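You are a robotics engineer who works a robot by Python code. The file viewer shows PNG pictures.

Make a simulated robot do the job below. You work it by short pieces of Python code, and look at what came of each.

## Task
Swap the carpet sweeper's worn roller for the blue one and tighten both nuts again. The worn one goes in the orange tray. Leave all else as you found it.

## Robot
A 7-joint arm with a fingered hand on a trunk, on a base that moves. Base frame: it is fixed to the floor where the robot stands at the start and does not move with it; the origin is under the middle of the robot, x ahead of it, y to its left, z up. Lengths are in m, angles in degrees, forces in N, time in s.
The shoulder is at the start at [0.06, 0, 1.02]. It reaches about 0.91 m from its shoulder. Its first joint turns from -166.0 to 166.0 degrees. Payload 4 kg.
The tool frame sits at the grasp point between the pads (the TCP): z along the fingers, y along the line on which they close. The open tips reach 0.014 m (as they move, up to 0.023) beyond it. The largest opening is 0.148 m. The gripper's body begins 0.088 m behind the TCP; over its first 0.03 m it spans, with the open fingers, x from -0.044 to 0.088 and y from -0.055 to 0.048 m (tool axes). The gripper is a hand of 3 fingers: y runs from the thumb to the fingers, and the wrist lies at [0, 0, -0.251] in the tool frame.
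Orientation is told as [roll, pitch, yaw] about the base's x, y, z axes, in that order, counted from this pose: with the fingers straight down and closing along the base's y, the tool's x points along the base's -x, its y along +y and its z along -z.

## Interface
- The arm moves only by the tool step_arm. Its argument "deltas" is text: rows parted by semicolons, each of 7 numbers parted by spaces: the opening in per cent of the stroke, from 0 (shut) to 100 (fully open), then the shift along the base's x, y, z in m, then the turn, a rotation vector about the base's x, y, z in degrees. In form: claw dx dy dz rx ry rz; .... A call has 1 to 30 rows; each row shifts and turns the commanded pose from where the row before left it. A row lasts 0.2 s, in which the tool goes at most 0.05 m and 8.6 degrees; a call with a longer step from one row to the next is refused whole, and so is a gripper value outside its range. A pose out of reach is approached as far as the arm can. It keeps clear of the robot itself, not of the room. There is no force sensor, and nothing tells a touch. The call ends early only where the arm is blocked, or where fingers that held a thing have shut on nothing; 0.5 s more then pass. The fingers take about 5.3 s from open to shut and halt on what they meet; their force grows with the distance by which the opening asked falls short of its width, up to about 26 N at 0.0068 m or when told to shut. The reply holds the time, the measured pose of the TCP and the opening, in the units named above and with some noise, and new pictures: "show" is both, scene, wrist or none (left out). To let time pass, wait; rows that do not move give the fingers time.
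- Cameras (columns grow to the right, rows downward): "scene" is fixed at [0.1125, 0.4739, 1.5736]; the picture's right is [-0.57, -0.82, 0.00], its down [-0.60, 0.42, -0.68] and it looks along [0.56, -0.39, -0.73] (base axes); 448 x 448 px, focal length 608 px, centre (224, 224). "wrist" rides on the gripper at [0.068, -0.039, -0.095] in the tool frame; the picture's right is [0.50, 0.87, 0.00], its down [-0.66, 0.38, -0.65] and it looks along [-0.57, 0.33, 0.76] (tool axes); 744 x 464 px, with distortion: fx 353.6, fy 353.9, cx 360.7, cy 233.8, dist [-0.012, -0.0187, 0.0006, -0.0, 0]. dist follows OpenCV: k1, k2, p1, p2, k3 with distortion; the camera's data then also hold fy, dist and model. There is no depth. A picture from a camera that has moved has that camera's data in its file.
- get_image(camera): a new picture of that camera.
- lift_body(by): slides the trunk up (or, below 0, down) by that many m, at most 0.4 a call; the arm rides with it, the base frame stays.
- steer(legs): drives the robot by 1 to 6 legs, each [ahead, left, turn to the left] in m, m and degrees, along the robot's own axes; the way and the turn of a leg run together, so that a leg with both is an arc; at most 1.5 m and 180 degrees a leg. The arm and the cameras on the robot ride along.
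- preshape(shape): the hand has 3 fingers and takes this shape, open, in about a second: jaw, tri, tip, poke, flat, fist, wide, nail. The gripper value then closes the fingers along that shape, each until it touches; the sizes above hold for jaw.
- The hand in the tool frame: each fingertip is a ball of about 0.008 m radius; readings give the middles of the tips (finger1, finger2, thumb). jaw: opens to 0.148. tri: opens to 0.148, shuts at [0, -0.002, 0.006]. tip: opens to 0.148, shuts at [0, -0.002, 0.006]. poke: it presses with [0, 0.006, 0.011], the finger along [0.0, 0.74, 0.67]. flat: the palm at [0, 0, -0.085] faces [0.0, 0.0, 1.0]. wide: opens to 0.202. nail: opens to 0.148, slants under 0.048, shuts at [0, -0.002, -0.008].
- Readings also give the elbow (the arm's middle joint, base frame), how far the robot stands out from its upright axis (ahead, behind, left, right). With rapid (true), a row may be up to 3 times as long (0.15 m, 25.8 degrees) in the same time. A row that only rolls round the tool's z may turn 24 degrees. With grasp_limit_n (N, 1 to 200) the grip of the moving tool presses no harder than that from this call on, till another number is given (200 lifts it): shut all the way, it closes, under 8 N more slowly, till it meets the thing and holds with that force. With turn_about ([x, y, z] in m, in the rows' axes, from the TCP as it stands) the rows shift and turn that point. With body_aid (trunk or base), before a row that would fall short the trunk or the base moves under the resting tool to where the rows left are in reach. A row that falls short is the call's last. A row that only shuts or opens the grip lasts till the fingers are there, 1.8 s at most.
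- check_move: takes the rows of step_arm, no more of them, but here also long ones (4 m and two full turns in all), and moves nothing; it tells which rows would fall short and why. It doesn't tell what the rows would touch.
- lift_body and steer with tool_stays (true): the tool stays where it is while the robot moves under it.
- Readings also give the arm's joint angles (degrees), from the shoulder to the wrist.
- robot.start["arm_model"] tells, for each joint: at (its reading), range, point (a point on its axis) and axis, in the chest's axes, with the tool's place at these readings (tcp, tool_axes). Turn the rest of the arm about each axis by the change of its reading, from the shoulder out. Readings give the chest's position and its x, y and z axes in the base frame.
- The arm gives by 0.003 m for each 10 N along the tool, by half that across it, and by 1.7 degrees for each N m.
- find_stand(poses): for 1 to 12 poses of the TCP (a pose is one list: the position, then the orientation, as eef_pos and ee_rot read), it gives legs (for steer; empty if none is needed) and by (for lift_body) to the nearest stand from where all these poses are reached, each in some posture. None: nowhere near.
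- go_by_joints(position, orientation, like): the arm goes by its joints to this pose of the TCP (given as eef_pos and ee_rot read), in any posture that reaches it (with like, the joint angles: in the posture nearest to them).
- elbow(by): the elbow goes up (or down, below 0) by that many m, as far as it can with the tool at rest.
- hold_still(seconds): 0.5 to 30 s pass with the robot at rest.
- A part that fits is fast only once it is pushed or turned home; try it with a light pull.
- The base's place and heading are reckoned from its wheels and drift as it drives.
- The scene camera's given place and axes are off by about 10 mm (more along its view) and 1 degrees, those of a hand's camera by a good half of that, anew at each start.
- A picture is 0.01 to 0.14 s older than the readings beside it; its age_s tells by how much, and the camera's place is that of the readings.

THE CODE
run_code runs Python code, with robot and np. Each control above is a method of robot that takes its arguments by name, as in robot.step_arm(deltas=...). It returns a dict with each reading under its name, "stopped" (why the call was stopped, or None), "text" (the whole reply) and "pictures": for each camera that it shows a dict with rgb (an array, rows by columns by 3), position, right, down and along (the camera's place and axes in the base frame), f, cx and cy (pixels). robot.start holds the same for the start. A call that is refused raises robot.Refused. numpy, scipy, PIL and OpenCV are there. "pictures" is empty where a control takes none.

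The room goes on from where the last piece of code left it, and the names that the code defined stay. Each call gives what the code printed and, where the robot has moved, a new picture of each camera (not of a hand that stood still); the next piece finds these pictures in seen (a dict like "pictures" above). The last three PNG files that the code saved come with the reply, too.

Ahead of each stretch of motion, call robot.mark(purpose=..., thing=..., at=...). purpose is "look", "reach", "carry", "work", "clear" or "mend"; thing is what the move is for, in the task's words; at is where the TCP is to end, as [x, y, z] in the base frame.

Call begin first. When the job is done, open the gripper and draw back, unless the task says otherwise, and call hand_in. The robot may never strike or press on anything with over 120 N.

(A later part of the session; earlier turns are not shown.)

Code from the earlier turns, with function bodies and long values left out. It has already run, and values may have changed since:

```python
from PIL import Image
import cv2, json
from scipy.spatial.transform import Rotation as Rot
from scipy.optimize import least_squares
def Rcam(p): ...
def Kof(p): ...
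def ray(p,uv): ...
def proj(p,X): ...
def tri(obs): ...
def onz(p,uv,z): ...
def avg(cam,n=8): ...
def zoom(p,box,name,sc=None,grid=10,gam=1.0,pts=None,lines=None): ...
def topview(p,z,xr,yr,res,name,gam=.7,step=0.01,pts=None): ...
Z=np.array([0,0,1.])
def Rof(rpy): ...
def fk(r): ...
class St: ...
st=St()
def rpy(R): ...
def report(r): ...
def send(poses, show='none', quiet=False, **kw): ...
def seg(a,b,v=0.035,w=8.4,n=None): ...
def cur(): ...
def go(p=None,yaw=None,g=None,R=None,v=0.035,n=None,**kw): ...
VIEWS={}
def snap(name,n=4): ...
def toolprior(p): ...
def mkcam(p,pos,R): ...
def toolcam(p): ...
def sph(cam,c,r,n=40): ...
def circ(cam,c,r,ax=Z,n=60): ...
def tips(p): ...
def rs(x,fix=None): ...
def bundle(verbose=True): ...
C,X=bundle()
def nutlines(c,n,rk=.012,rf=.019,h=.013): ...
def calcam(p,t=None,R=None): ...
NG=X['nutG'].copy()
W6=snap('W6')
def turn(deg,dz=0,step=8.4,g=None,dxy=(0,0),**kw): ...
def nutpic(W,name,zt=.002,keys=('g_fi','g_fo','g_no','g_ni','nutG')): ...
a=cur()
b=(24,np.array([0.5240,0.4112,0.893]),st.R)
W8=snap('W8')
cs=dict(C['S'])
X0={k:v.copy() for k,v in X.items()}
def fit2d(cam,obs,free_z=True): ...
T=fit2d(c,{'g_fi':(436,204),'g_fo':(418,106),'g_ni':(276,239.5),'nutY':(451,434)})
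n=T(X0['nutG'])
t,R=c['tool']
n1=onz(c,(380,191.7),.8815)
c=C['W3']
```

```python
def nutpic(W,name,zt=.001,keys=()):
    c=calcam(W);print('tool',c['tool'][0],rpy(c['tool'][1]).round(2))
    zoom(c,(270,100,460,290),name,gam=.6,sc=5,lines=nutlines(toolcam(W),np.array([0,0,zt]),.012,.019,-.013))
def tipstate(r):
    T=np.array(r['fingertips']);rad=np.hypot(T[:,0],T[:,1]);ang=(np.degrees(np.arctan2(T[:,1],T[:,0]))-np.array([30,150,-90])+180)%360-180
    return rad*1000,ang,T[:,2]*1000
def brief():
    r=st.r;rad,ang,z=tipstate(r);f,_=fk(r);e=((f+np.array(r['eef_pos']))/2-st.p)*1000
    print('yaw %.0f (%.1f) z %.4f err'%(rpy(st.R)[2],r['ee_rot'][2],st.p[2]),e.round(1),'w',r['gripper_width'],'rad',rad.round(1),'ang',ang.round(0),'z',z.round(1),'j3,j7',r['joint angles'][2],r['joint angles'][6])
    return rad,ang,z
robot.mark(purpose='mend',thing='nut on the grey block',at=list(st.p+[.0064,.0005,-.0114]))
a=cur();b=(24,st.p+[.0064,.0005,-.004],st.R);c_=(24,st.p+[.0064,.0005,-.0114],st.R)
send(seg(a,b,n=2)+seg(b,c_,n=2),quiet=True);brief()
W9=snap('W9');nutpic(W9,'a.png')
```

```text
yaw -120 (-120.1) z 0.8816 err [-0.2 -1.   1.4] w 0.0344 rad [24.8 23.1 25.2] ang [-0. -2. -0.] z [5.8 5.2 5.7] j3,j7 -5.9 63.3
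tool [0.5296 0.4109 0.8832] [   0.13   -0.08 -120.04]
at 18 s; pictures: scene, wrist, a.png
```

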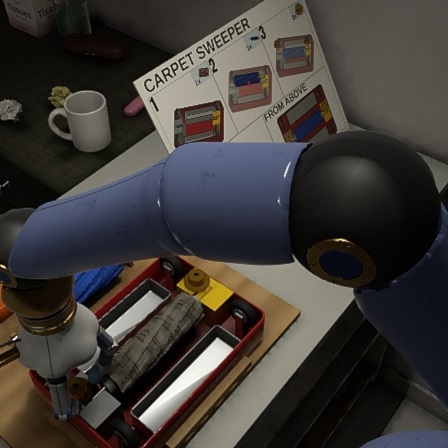

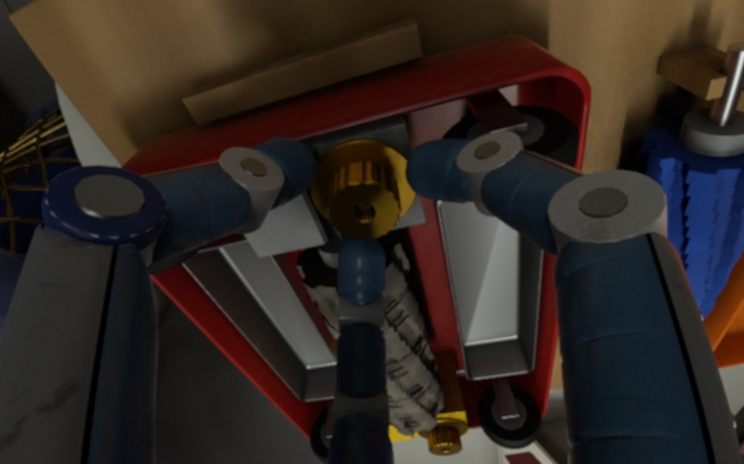

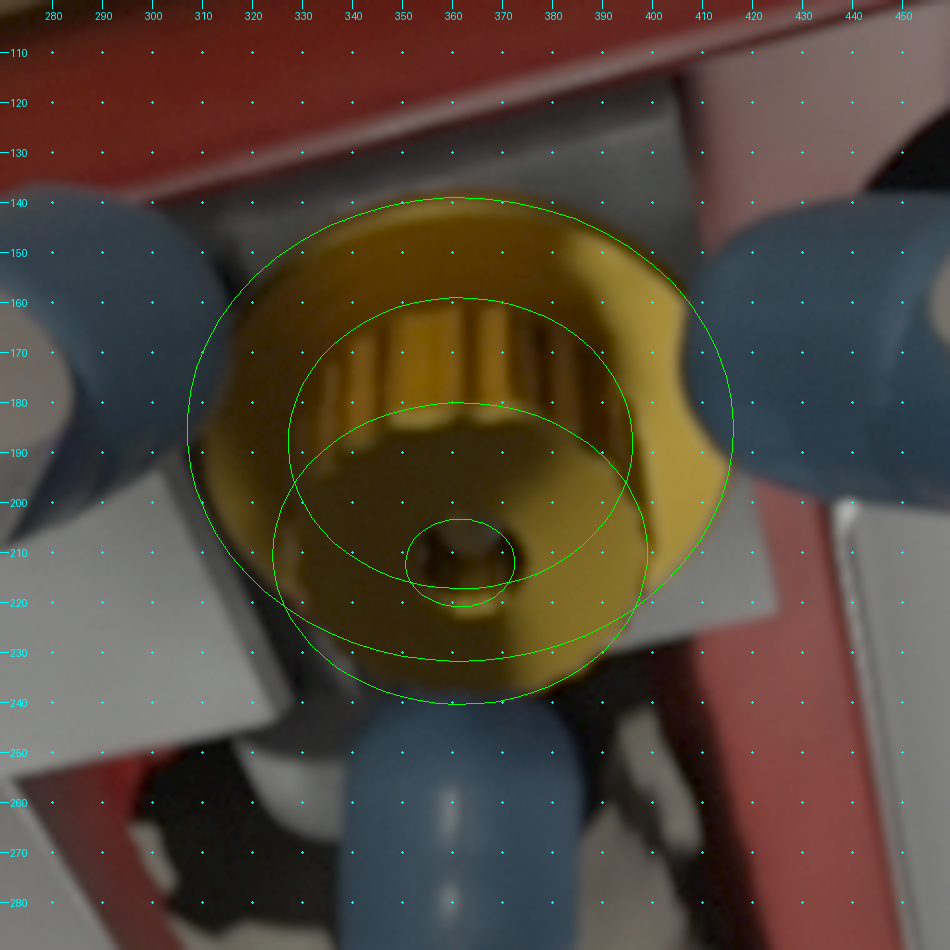

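```python
robot.mark(purpose='work',thing='nut on the grey block',at=list(st.p+[0,0,.002]))
go(g=0,n=1,grasp_limit_n=8,quiet=True);brief()
W10=snap('W10');nutpic(W10,'a.png')
turn(50,.0005,quiet=True);brief()
W11=snap('W11');nutpic(W11,'b.png')
```

```text
yaw -120 (-119.9) z 0.8816 err [-0.8 -1.3  1.6] w 0.0165 rad [19.8 18.6 17.2] ang [-1.  0. -1.] z [6.3 6.9 6.6] j3,j7 -5.9 63.2
tool [0.5294 0.4102 0.8833] [   0.24   -0.05 -119.93]
yaw -70 (-70.4) z 0.8821 err [ 0.2 -2.   0.8] w 0.0165 rad [21.  19.3 17.2] ang [24. 31. -1.] z [6.2 6.1 6.6] j3,j7 5.0 18.9
tool [0.5301 0.4098 0.8832] [  0.13  -0.17 -70.36]
at 21 s; pictures: scene, wrist, a.png, b.png
```

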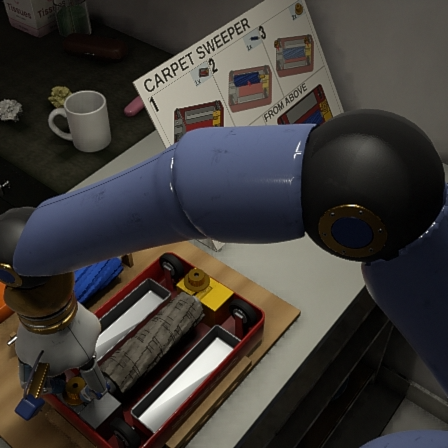

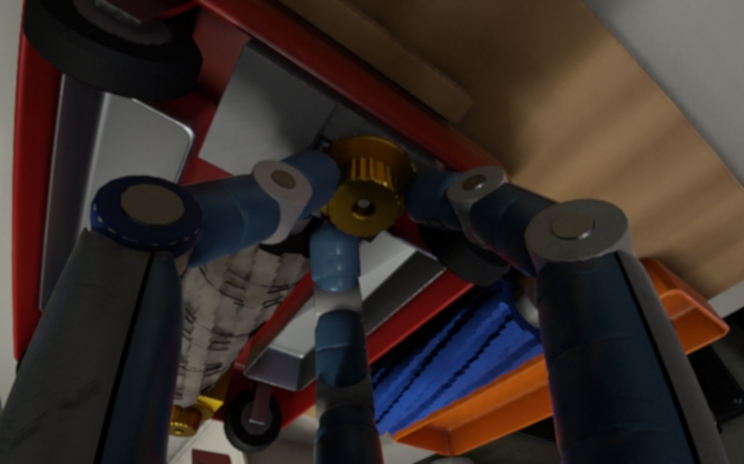

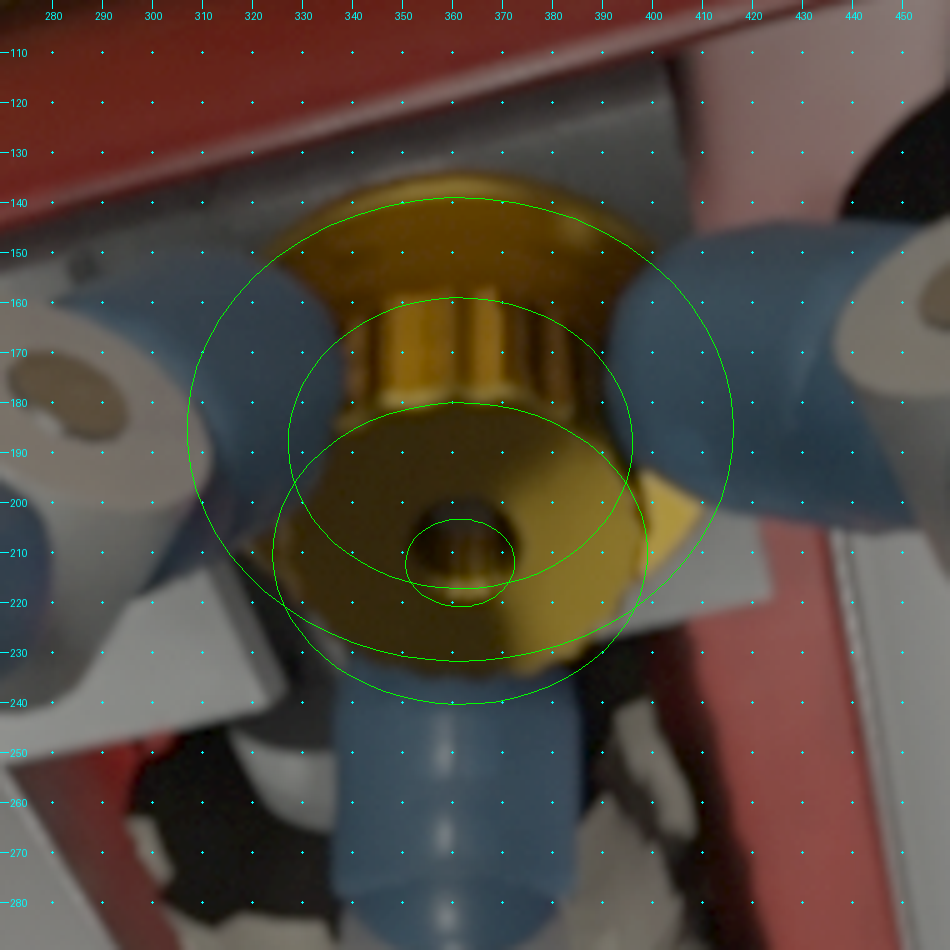

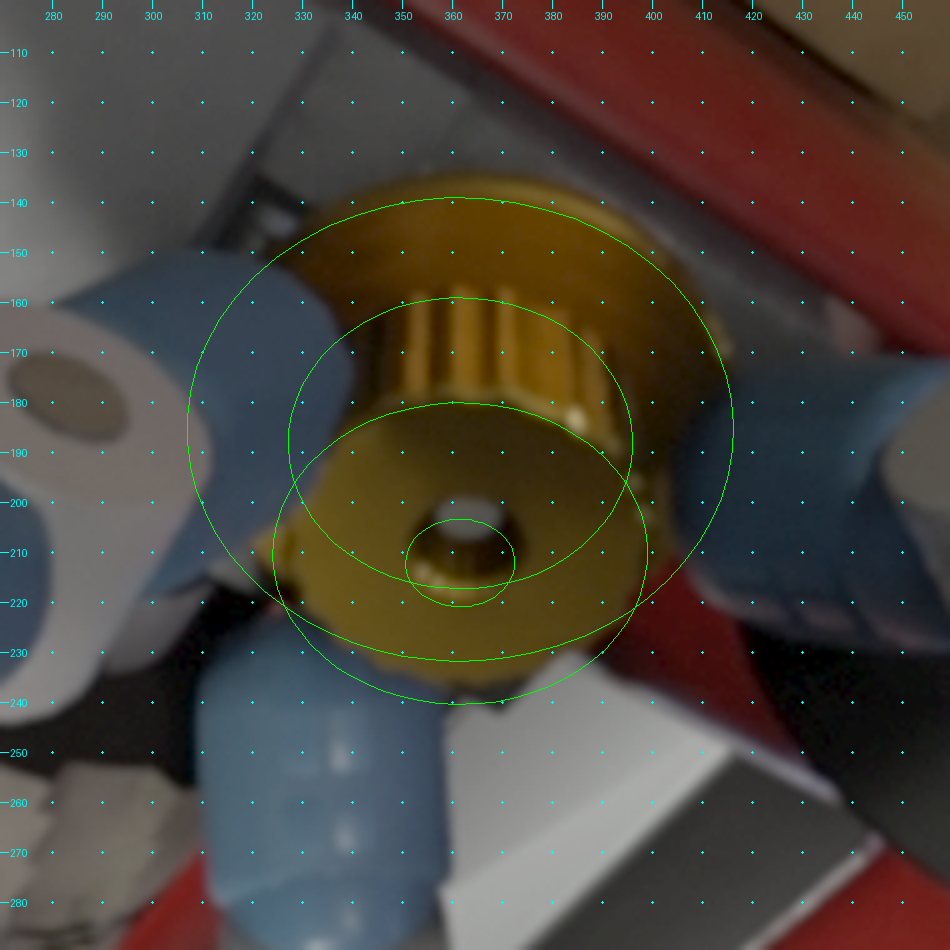

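```python
def unwrap(c,n,r=.0117,name=None):
    az=np.radians(np.arange(0,360,.25));rows=[]
    prof=[(rr,0) for rr in np.linspace(.009,r,25)]+[(r,-h) for h in np.linspace(0,.013,70)]+[(rr,-.013) for rr in np.linspace(r,.0145,25)]
    P=np.array([[n+np.array([rr*np.cos(a),rr*np.sin(a),dz]) for a in az] for rr,dz in prof])
    uv=proj(c,P.reshape(-1,3)).reshape(len(prof),len(az),2).astype(np.float32)
    return cv2.remap((255*(c['rgb']/255.)**.6).astype(np.uint8),uv[...,0],uv[...,1],cv2.INTER_CUBIC)
holes={'W2':(472.3,136.6),'W3':(389.6,96.3),'W4':(361.6,126.8),'W5':(359.8,209.5),'W6':(358.5,210.3),'W8':(380,191.7),'W10':(362.3,208),'W11':(363.2,208.3)}
ims=[]
for k,uv in holes.items():
    c=calcam(VIEWS[k]);a=unwrap(c,onz(c,uv,.8811)).copy();cv2.putText(a,k,(5,20),0,.6,(0,255,255),1);ims.append(a)
A=np.vstack(ims)
for d in range(0,360,20):cv2.line(A,(d*4,0),(d*4,8),(0,255,255));cv2.putText(A,str(d),(d*4,A.shape[0]-5),0,.4,(0,255,255),1)
Image.fromarray(A).save('a.png')
zoom(W10,(0,0,744,464),'b.png',sc=2,gam=.6,grid=40);zoom(W11,(0,0,744,464),'c.png',sc=2,gam=.6,grid=40)
```

```text
at 21 s; pictures: a.png, b.png, c.png
```

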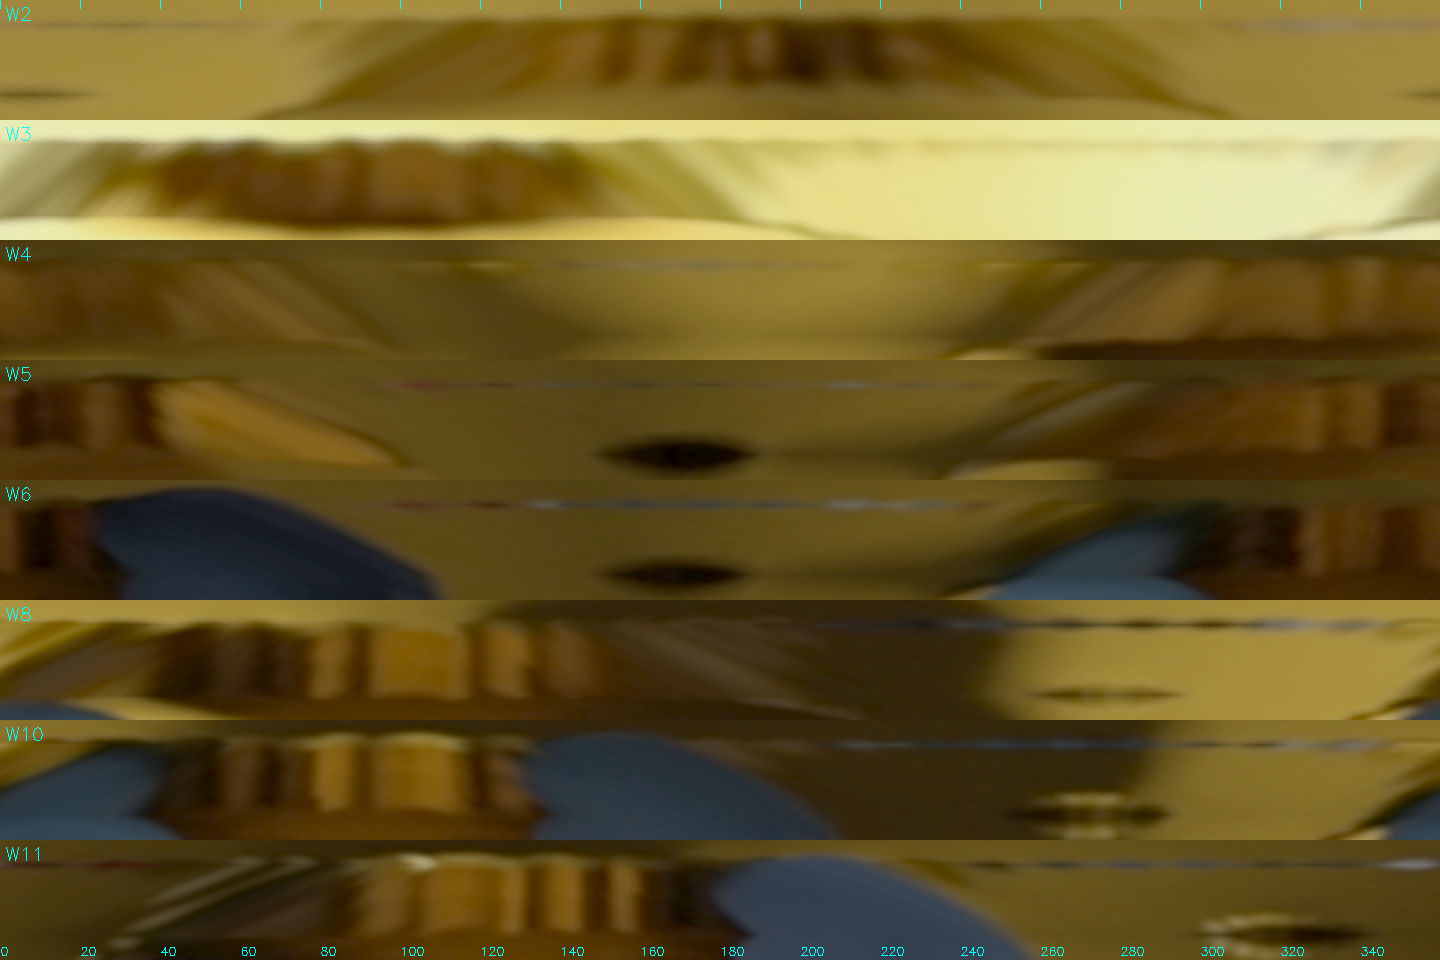

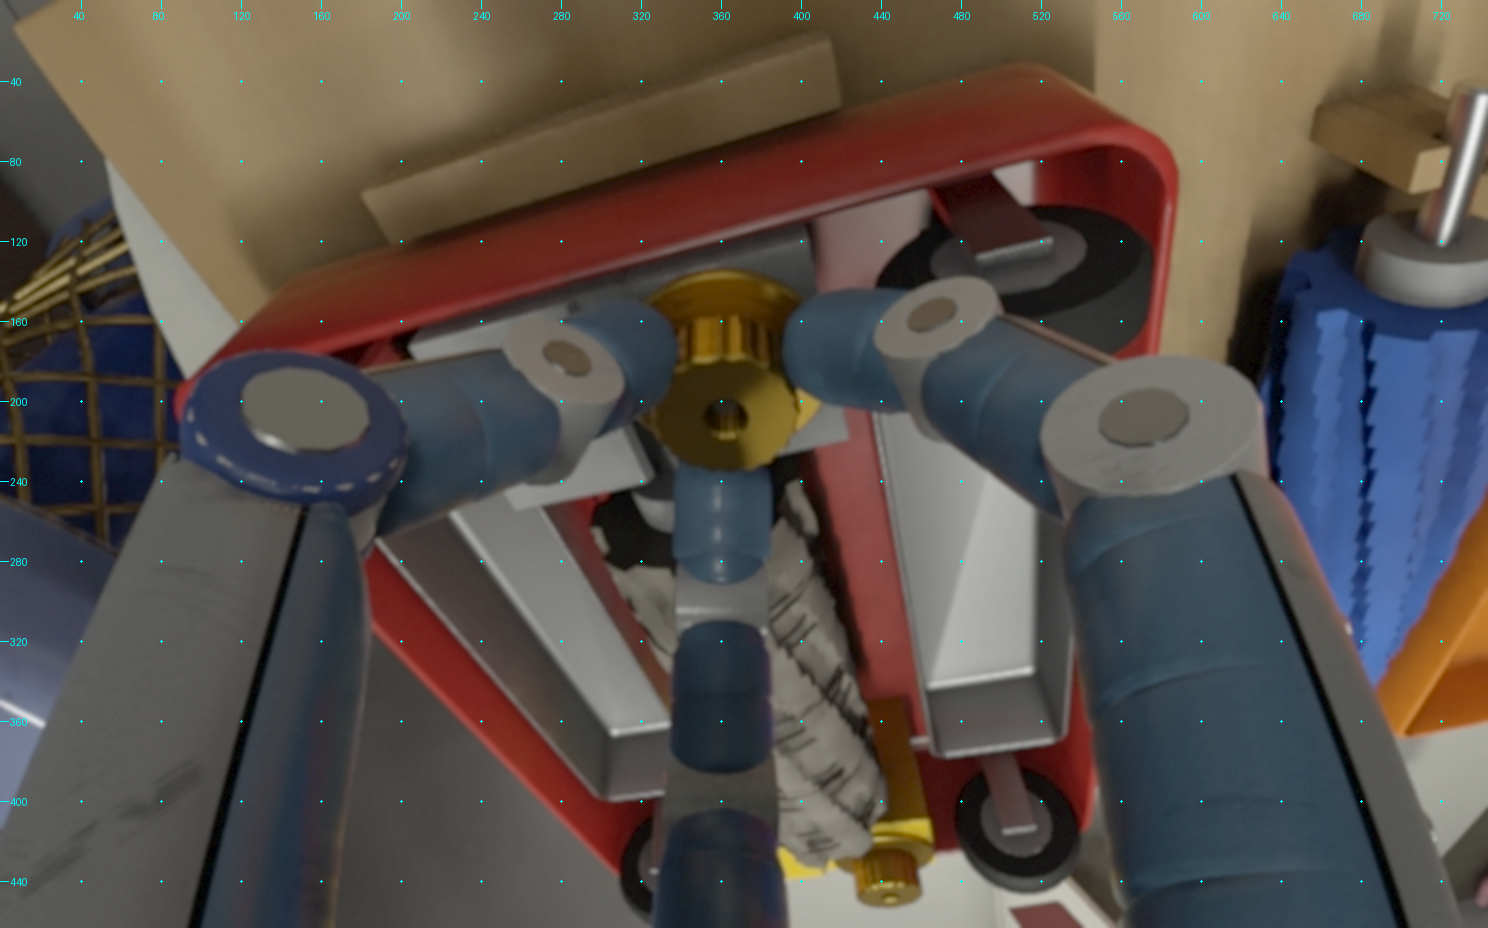

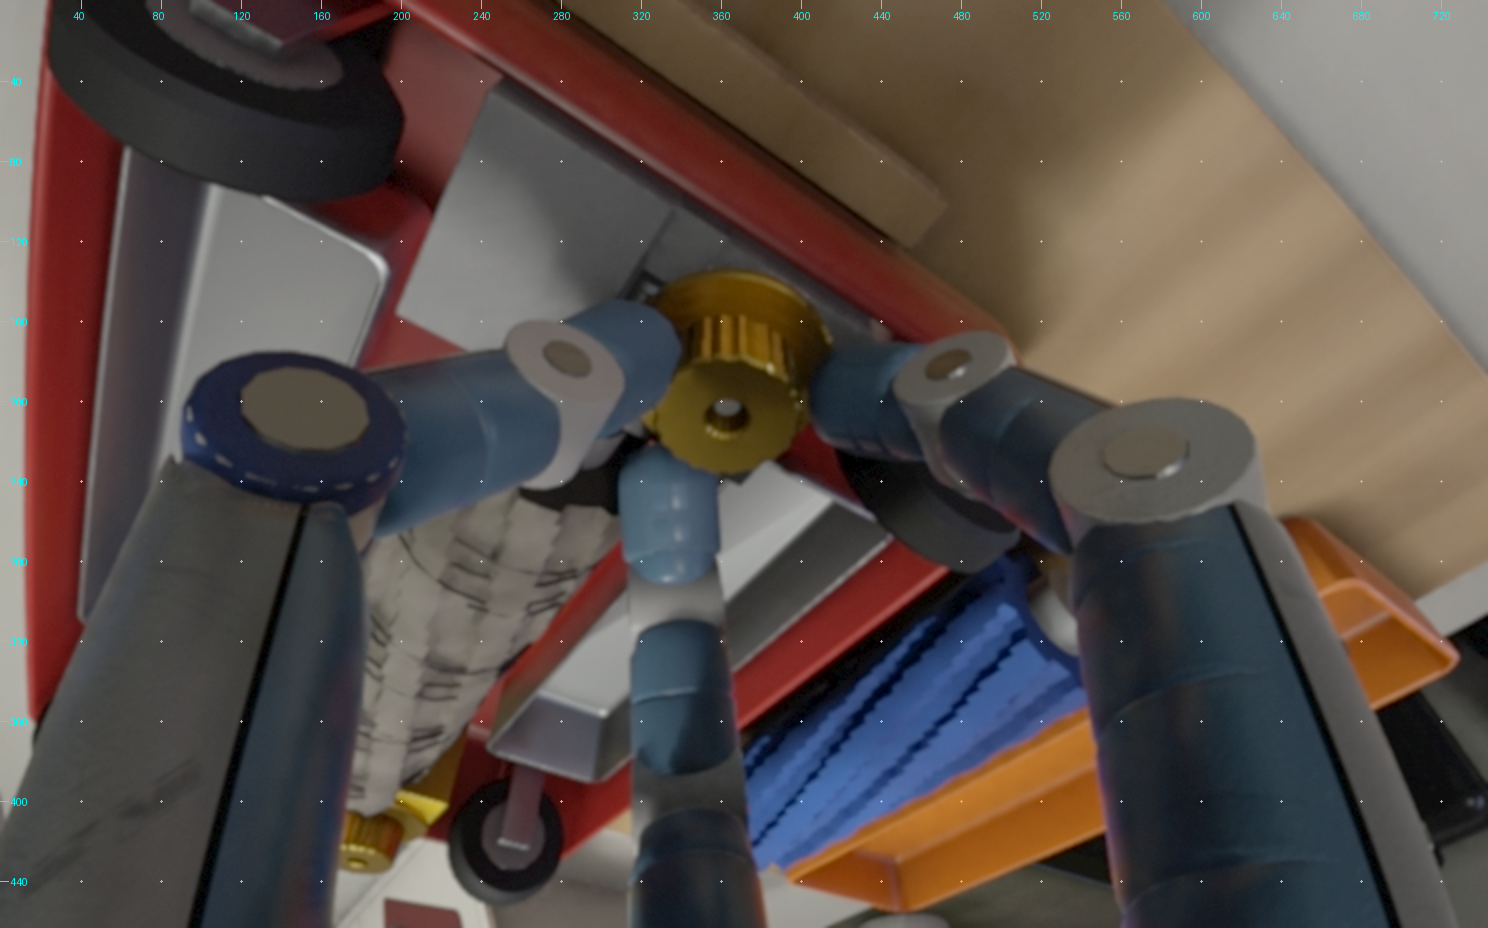

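```python
turn(8,.0,quiet=True);brief()
W12=snap('W12');nutpic(W12,'b.png')
def holefind(W,guess=(362,209)):
    # ellipse-edge contrast search for the nut's bore
    g=cv2.GaussianBlur(W['rgb'].astype(np.float32),(0,0),.6);y=np.log(np.maximum(g[...,0]-g[...,2],0)+4)
    tc=toolcam(W);o=proj(tc,[0,0,.001])[0];ei=circ(tc,[0,0,.001],.0029)-o;eo=circ(tc,[0,0,.001],.0044)-o
    from scipy.ndimage import map_coordinates as mc
    best=None
    for du in np.arange(-14,14,.5):
        for dv in np.arange(-14,14,.5):
            q=np.array(guess)+[du,dv];s=np.mean(np.clip(mc(y,(eo+q)[:,::-1].T,order=1)-mc(y,(ei+q)[:,::-1].T,order=1),-.3,1.5))
            if best is None or s>best[0]:best=(s,q)
    return best[1]
def strips(keys,name,z=.8811):
    ims=[]
    for k in keys:
        c=calcam(VIEWS[k]);uv=holefind(VIEWS[k]);print(k,uv);a=unwrap(c,onz(c,uv,c['tool'][0][2]-.0015)).copy();cv2.putText(a,k,(5,20),0,.6,(0,255,255),1);ims.append(a)
    A=np.vstack(ims)
    for d in range(0,360,10):
        for j in range(len(ims)):cv2.line(A,(d*4,j*120),(d*4,j*120+6),(0,255,255))
        if d%20==0:cv2.putText(A,str(d),(d*4,A.shape[0]-5),0,.4,(0,255,255),1)
    Image.fromarray(A).save(name)
strips(['W10','W11','W12'],'a.png')
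```

```text
yaw -62 (-62.6) z 0.8821 err [ 1.  -2.8  1.3] w 0.0168 rad [22.8 18.8 17.2] ang [17. 20. -1.] z [6.9 6.5 6.6] j3,j7 6.8 11.6
tool [0.531  0.4093 0.8832] [  0.31   0.01 -62.56]
W10 [362.5 207.5]
W11 [363.  207.5]
W12 [364.5 204.5]
at 21 s; pictures: scene, wrist, b.png, a.png
```

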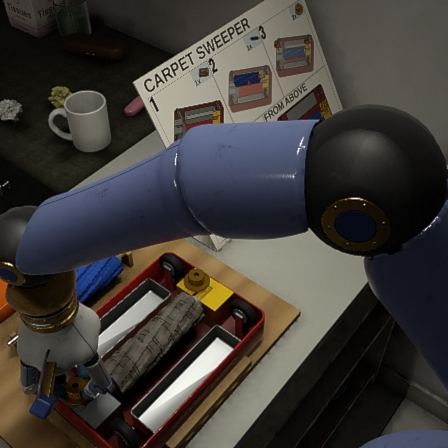

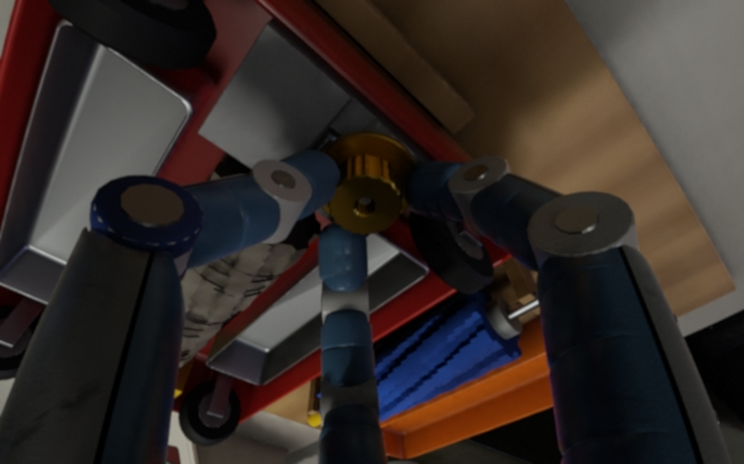

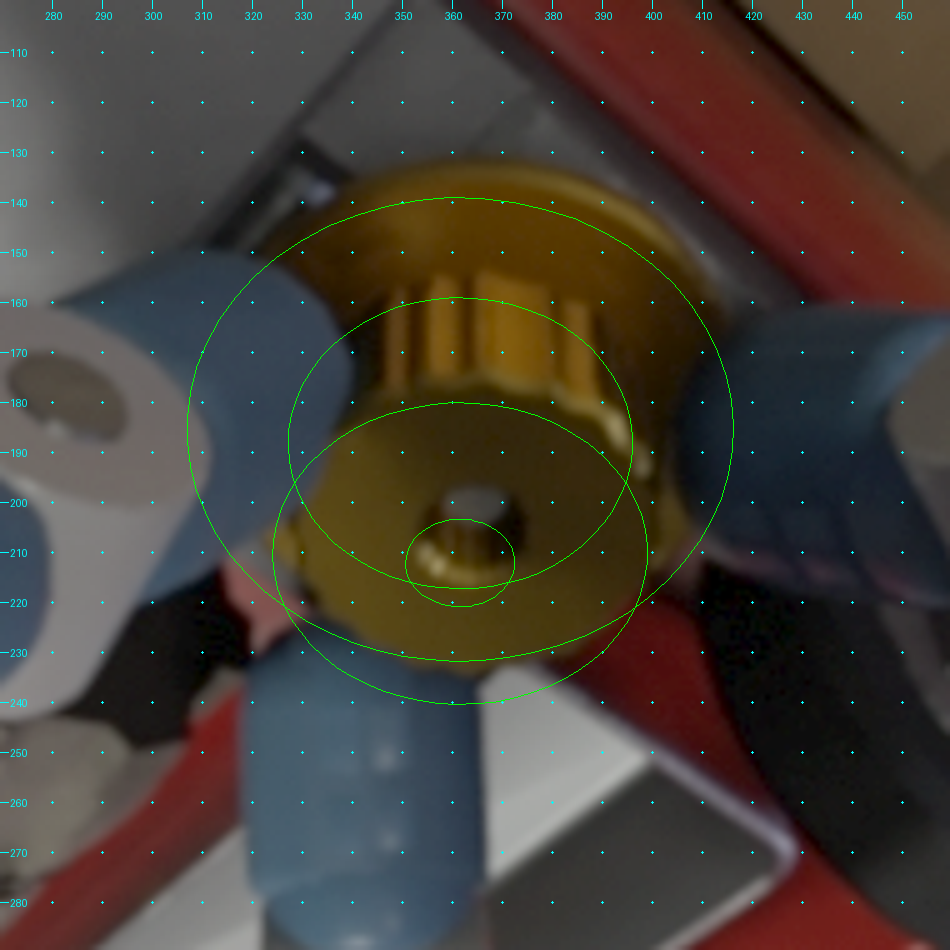

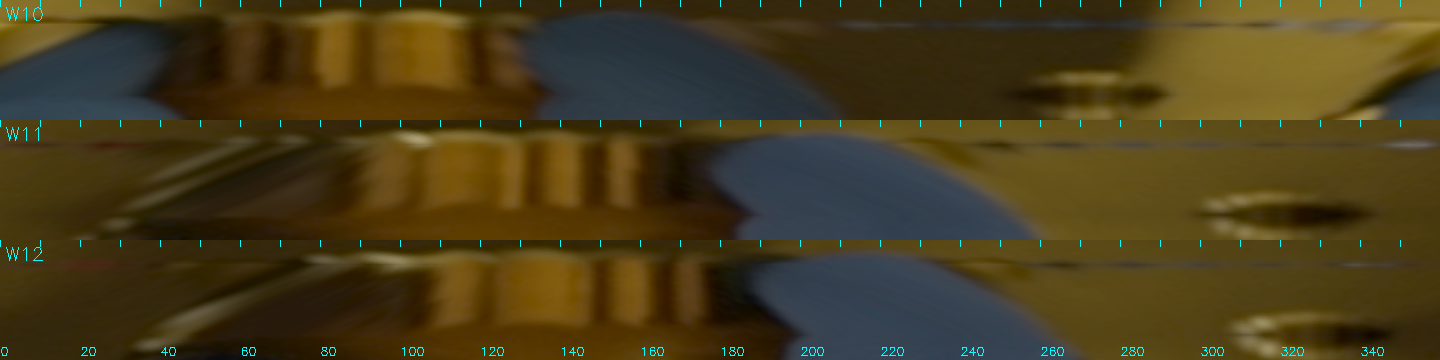

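```python
turn(42,.0003,quiet=True);rad,ang,z=brief()
W13=snap('W13');nutpic(W13,'b.png')
if rad.min()>15 and rad.max()<23.5 and abs(ang).max()<22:
    turn(58,.0004,quiet=True);brief()
    W14=snap('W14');nutpic(W14,'c.png')
strips([k for k in['W12','W13','W14'] if k in VIEWS],'a.png')
```

```text
yaw -20 (-20.1) z 0.8824 err [ 1.8 -2.1  1. ] w 0.0168 rad [22.8 18.2 17.2] ang [17. 21. -1.] z [6.9 6.9 6.6] j3,j7 16.2 -26.3
tool [0.5322 0.4102 0.8834] [  0.36  -0.06 -20.21]
yaw 38 (38.1) z 0.8828 err [ 1.2 -0.5  0.9] w 0.0165 rad [22.8 17.8 17.2] ang [17. 15. -1.] z [6.9 7.8 6.6] j3,j7 29.2 -78.1
tool [0.5313 0.4116 0.8837] [ 0.35  0.09 38.05]
W12 [364.5 204.5]
W13 [365.5 205.5]
W14 [366.5 206. ]
at 24 s; pictures: scene, wrist, b.png, c.png, a.png
```

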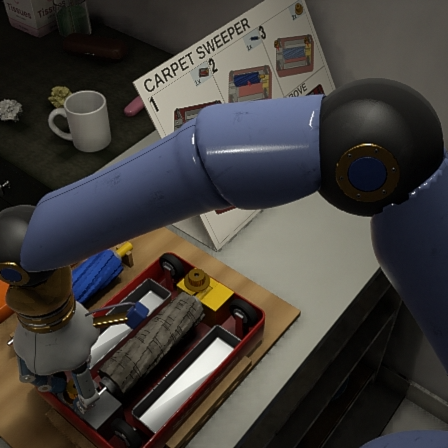

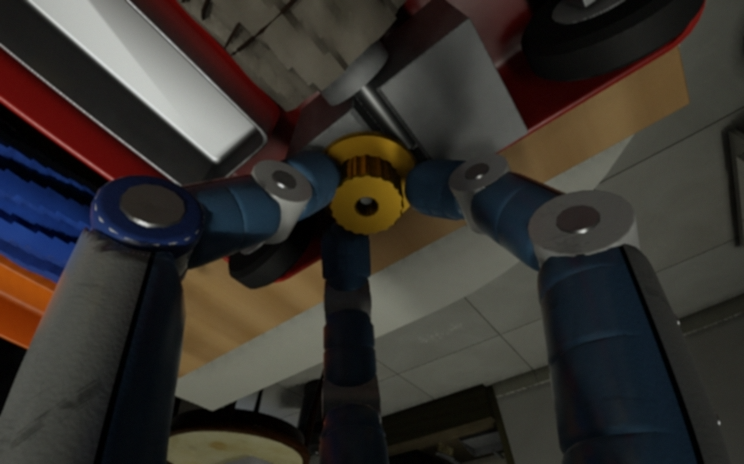

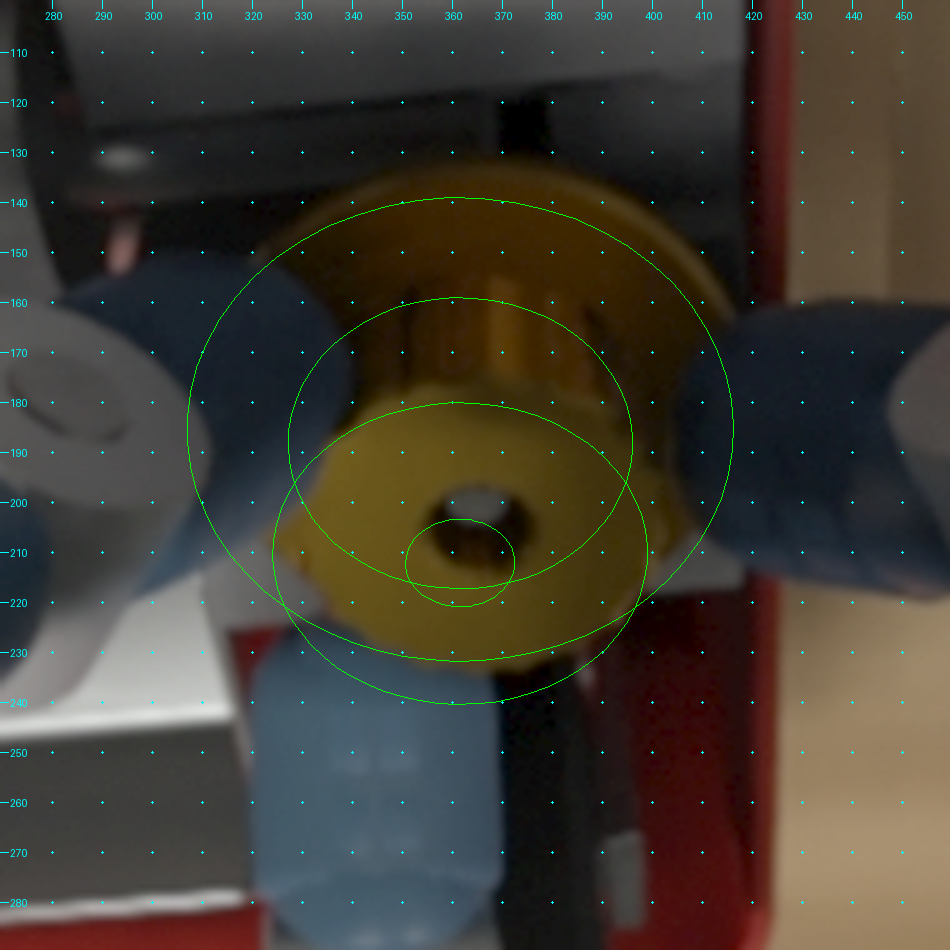

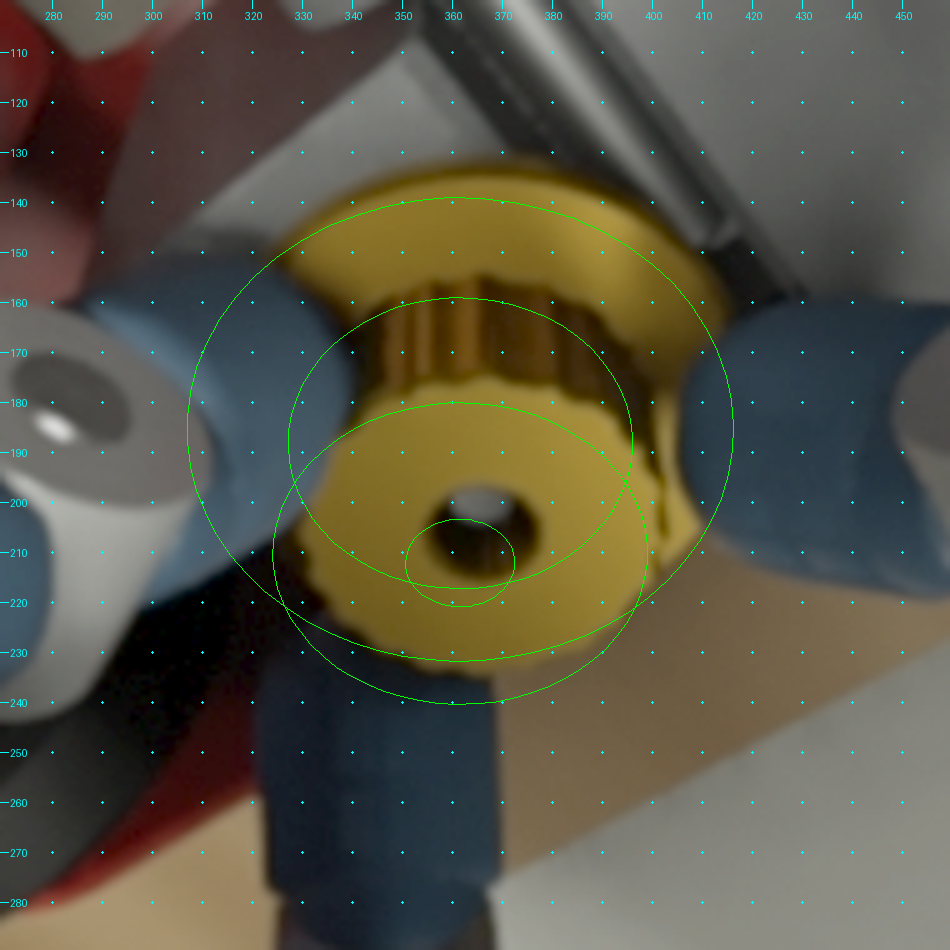

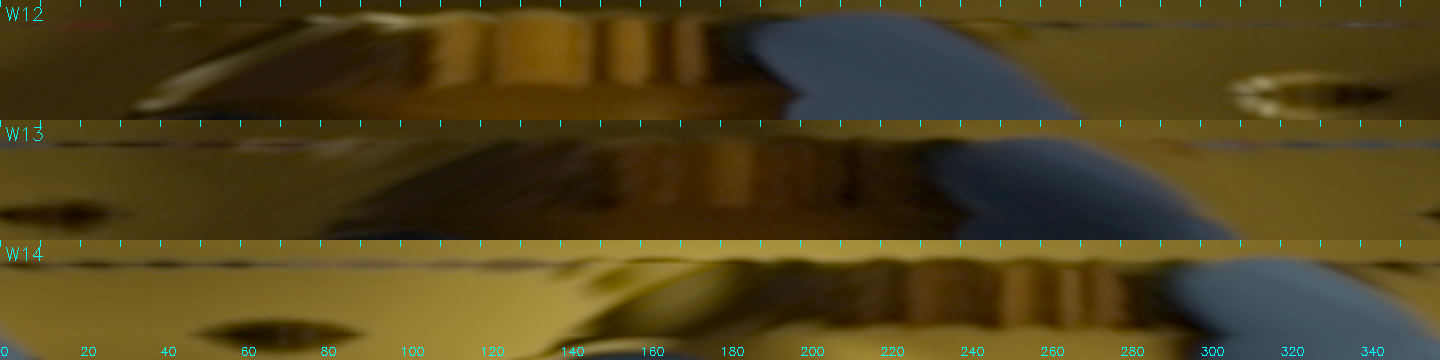

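```python
turn(108,.002,quiet=True);brief()
W15=snap('W15');nutpic(W15,'b.png')
print(st.r['joint angles'])
def studpic(keys,name):
    ims=[]
    for k in keys:
        W=VIEWS[k];uv=holefind(W);M=np.float32([[1/10,0,uv[0]-16],[0,1/10,uv[1]-16]])
        a=cv2.warpAffine((255*(W['rgb']/255.)**.55).astype(np.uint8),M,(320,320),flags=cv2.INTER_CUBIC|cv2.WARP_INVERSE_MAP)
        for d in range(-10,11,2):cv2.line(a,(0,160+d*10),(14 if d else 30,160+d*10),(0,255,255))
        cv2.putText(a,k+str(uv),(5,20),0,.5,(0,255,255),1);ims.append(a)
    while len(ims)%4:ims.append(np.zeros_like(ims[0]))
    Image.fromarray(np.vstack([np.hstack(ims[i:i+4]) for i in range(0,len(ims),4)])).save(name)
studpic(['W5','W6','W10','W11','W12','W13','W14','W15'],'a.png')
```

```text
yaw 146 (146.3) z 0.8848 err [-2.1  0.7  0.3] w 0.0164 rad [21.9 18.8 17.2] ang [13. 15. -1.] z [6.9 6.8 6.6] j3,j7 55.6 -171.4
tool [0.5281 0.4126 0.8847] [ -0.21   0.02 146.21]
[17.0, 43.3, 55.6, 93.6, -38.9, 64.1, -171.4]
at 27 s; pictures: scene, wrist, b.png, a.png
```

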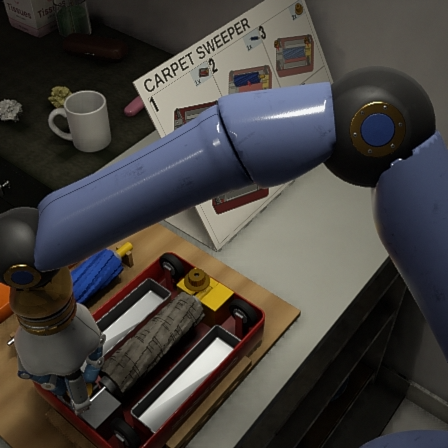

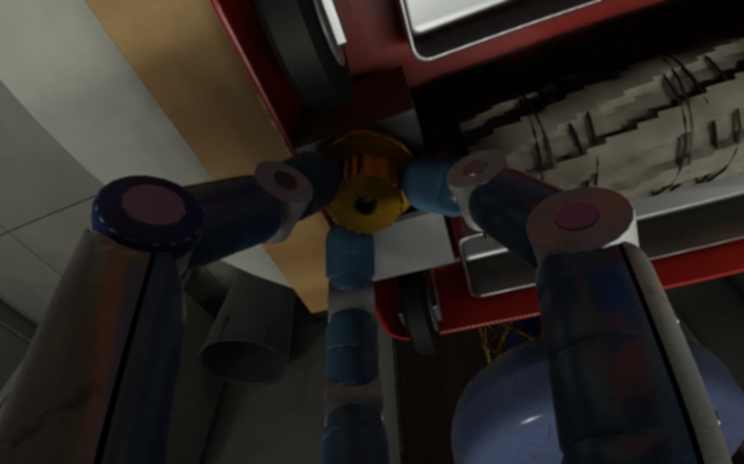

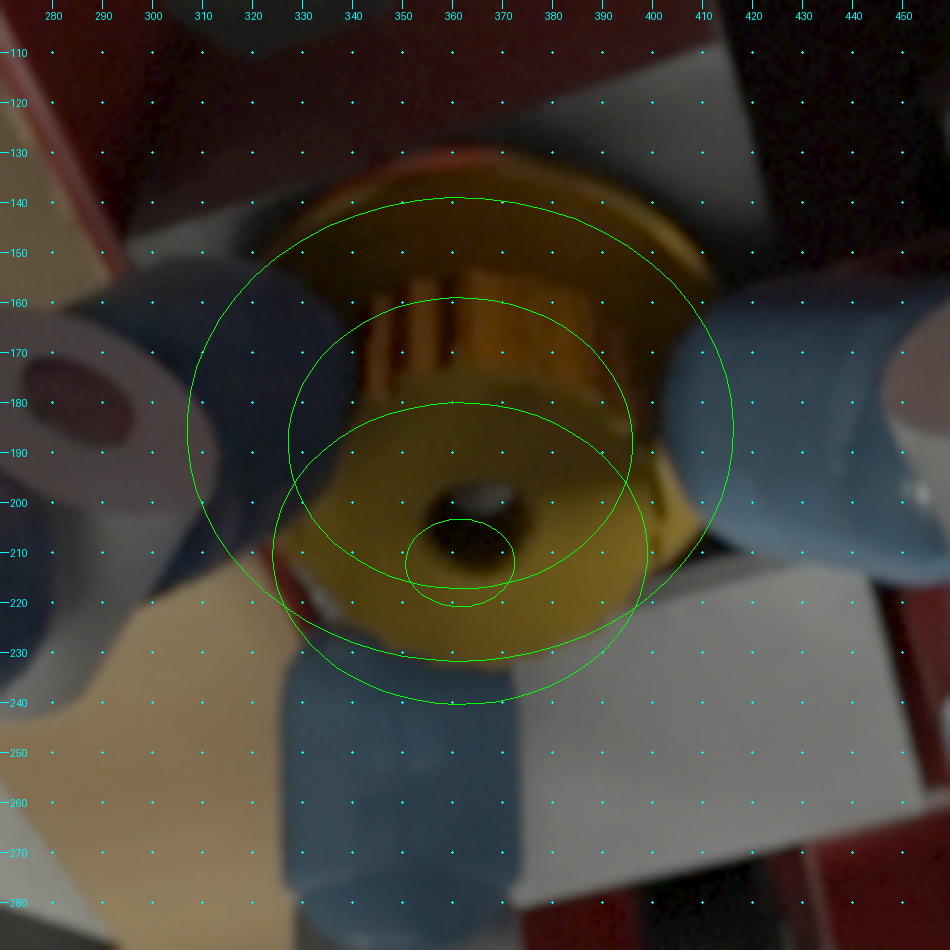

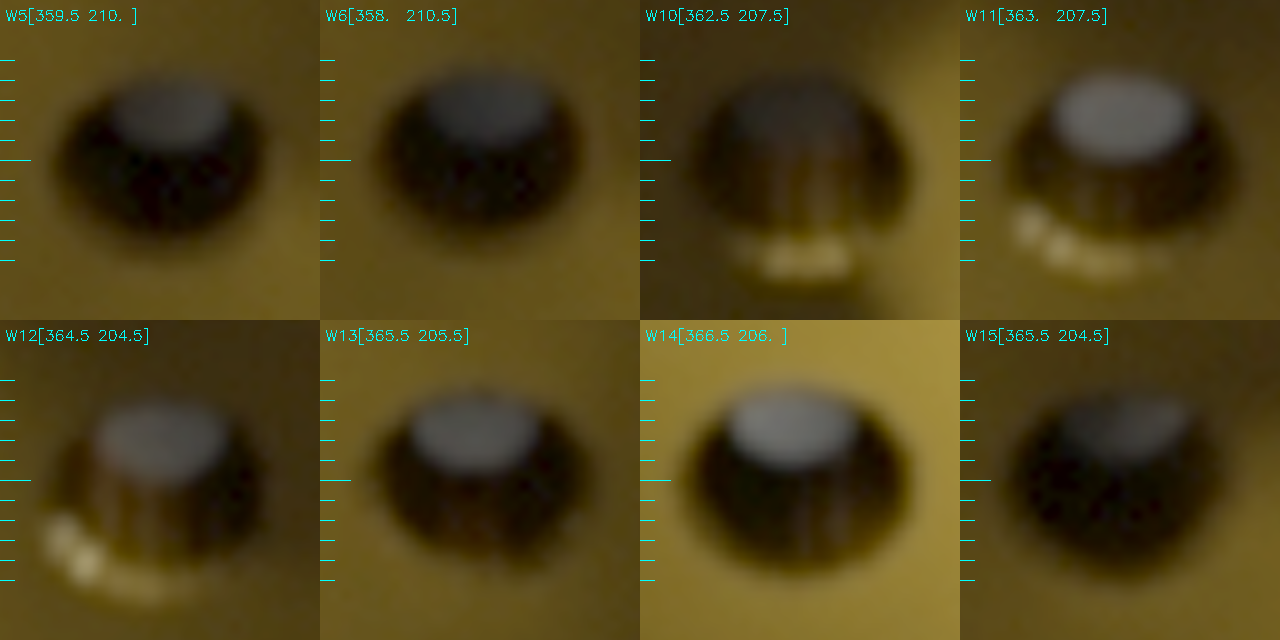

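```python
for k,z in [('W9',.881),('W10',.881),('W11',.881),('W12',.8811),('W13',.8813),('W14',.8815),('W15',.882)]:
    c=calcam(VIEWS[k]);print(k,onz(c,holefind(VIEWS[k]),z),c['tool'][0])
print(st.p)
def rotz(d): return Rot.from_euler('z',d,degrees=True).as_matrix()
def rewind(deg,pend,g=24,lift=.003,step=18):
    s=np.sign(deg);p0,Ra=st.p,st.R;top=np.array([pend[0],pend[1],max(p0[2],pend[2])+lift])
    P=[(g,p0,Ra),(g,top,rotz(8*s)@Ra)]
    mid=deg-16*s;n=int(np.ceil(abs(mid)/step))
    P+=[(g,top,rotz(8*s+mid*k/n)@Ra) for k in range(1,n+1)]
    P+=[(g,np.array(pend),rotz(deg)@Ra)]
    return send(P,quiet=True)
robot.mark(purpose='work',thing='nut on the grey block',at=[0.5304,0.4115,0.885])
rewind(-356,[0.5304,0.4115,0.8828]);brief()
W16=snap('W16');nutpic(W16,'a.png');print(holefind(W16),st.r['joint angles'])
```

```text
W9 [0.5304 0.4108 0.881 ] [0.5296 0.4109 0.8832]
W10 [0.5297 0.4112 0.881 ] [0.5294 0.4102 0.8833]
W11 [0.5297 0.4108 0.881 ] [0.5301 0.4098 0.8832]
W12 [0.5296 0.4113 0.8811] [0.531  0.4093 0.8832]
W13 [0.5301 0.4111 0.8813] [0.5322 0.4102 0.8834]
W14 [0.5292 0.4107 0.8815] [0.5313 0.4116 0.8837]
W15 [0.5299 0.4113 0.882 ] [0.5281 0.4126 0.8847]
[0.5304 0.4117 0.8848]
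yaw 150 (149.8) z 0.8828 err [ 0.8 -0.7  0.9] w 0.0357 rad [25.5 25.7 26.4] ang [ 0.  0. -1.] z [5.7 5.7 7.2] j3,j7 -24.0 144.2
tool [0.5308 0.4111 0.8841] [  0.12  -0.08 149.86]
[361. 212.] [-37.4, 33.5, -24.0, 92.9, 15.6, 57.1, 144.2]
at 33 s; pictures: scene, wrist, a.png
```

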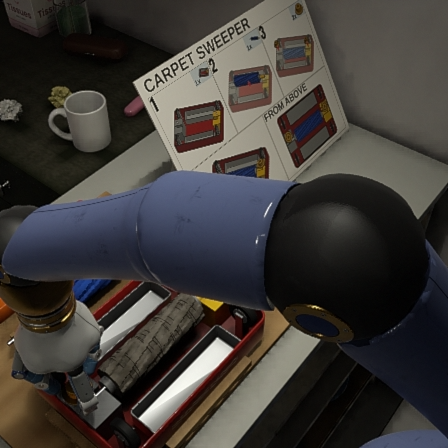

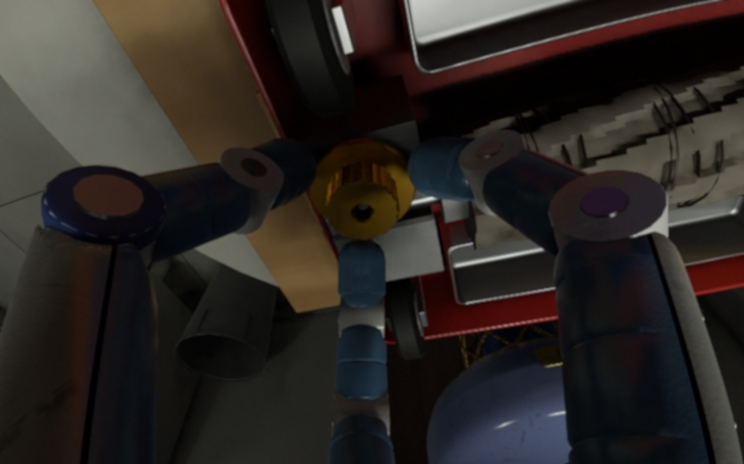

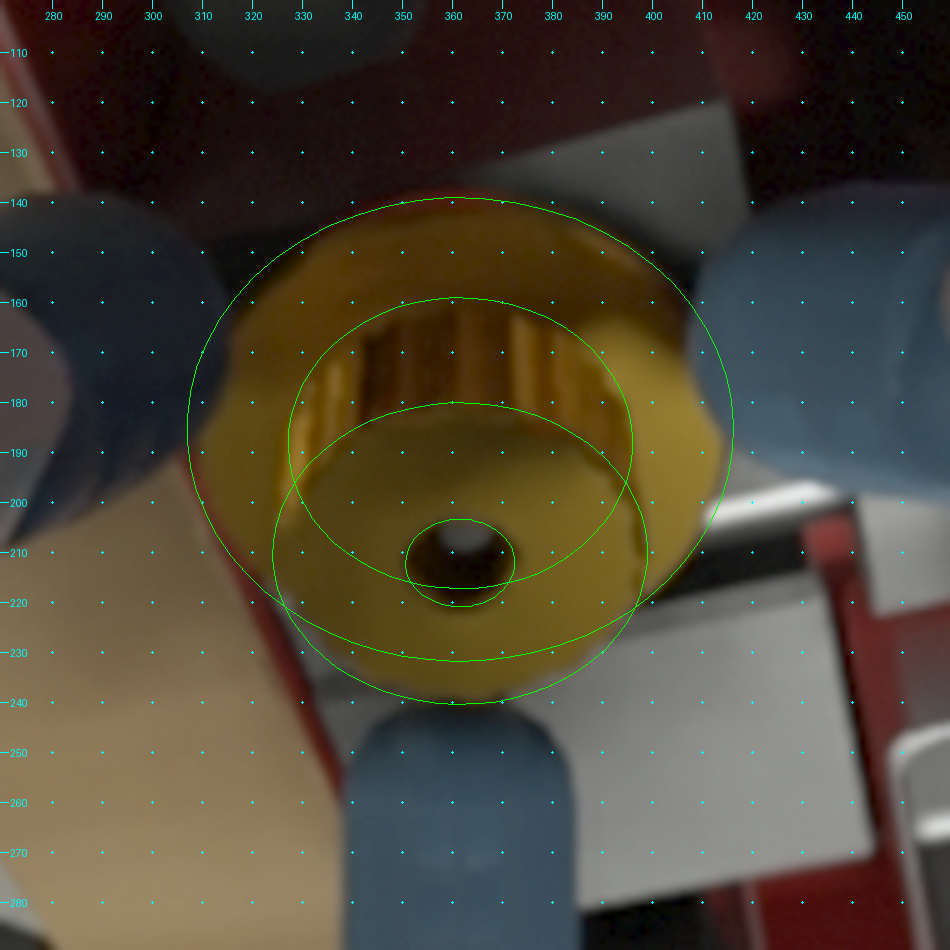

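```python
cnt=[16]
def look():
    cnt[0]+=1;k='W%d'%cnt[0];W=snap(k);uv=holefind(W);print('  ',k,'hole',uv);return k,uv
def ok():
    rad,ang,z=brief();return rad.min()>14.5 and rad.max()<24.5 and z.min()>3.5
go(g=0,n=1,quiet=True);ks=[look()[0]]
for dz in(.0012,.0012,.0012):
    if not ok():break
    turn(117,dz,quiet=True);ks.append(look()[0])
brief()
studpic(ks,'a.png');nutpic(VIEWS[ks[0]],'b.png');nutpic(VIEWS[ks[-1]],'c.png')
```

```text
W17 hole [360.  213.5]
yaw 150 (150.1) z 0.8828 err [ 1.5 -1.2  1.1] w 0.0213 rad [19.9 19.8 17.1] ang [-1.  2. -1.] z [6.3 4.8 5.7] j3,j7 -24.0 144.1
   W18 hole [360.5 209.5]
yaw -93 (-92.8) z 0.8840 err [ 0.3 -0.9  0.9] w 0.021 rad [17.  18.4 16.4] ang [-3.  1.  1.] z [5.9 5.1 5.6] j3,j7 1.7 39.5
   W19 hole [363.5 211. ]
yaw 24 (24.2) z 0.8852 err [ 0.5 -2.1  0.2] w 0.0205 rad [17.9 17.7 15.4] ang [3. 2. 3.] z [5.4 5.1 5.3] j3,j7 29.7 -64.1
   W20 hole [361.  209.5]
yaw 141 (141.2) z 0.8864 err [ 0.6 -1.   0. ] w 0.0207 rad [16.7 18.3 16.3] ang [-1.  2.  1.] z [5.9 6.1 5.2] j3,j7 54.8 -167.1
tool [0.5314 0.4103 0.8842] [  0.15  -0.03 150.13]
tool [0.5301 0.4104 0.8866] [ -0.14   0.18 141.12]
at 43 s; pictures: scene, wrist, a.png, b.png, c.png
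```

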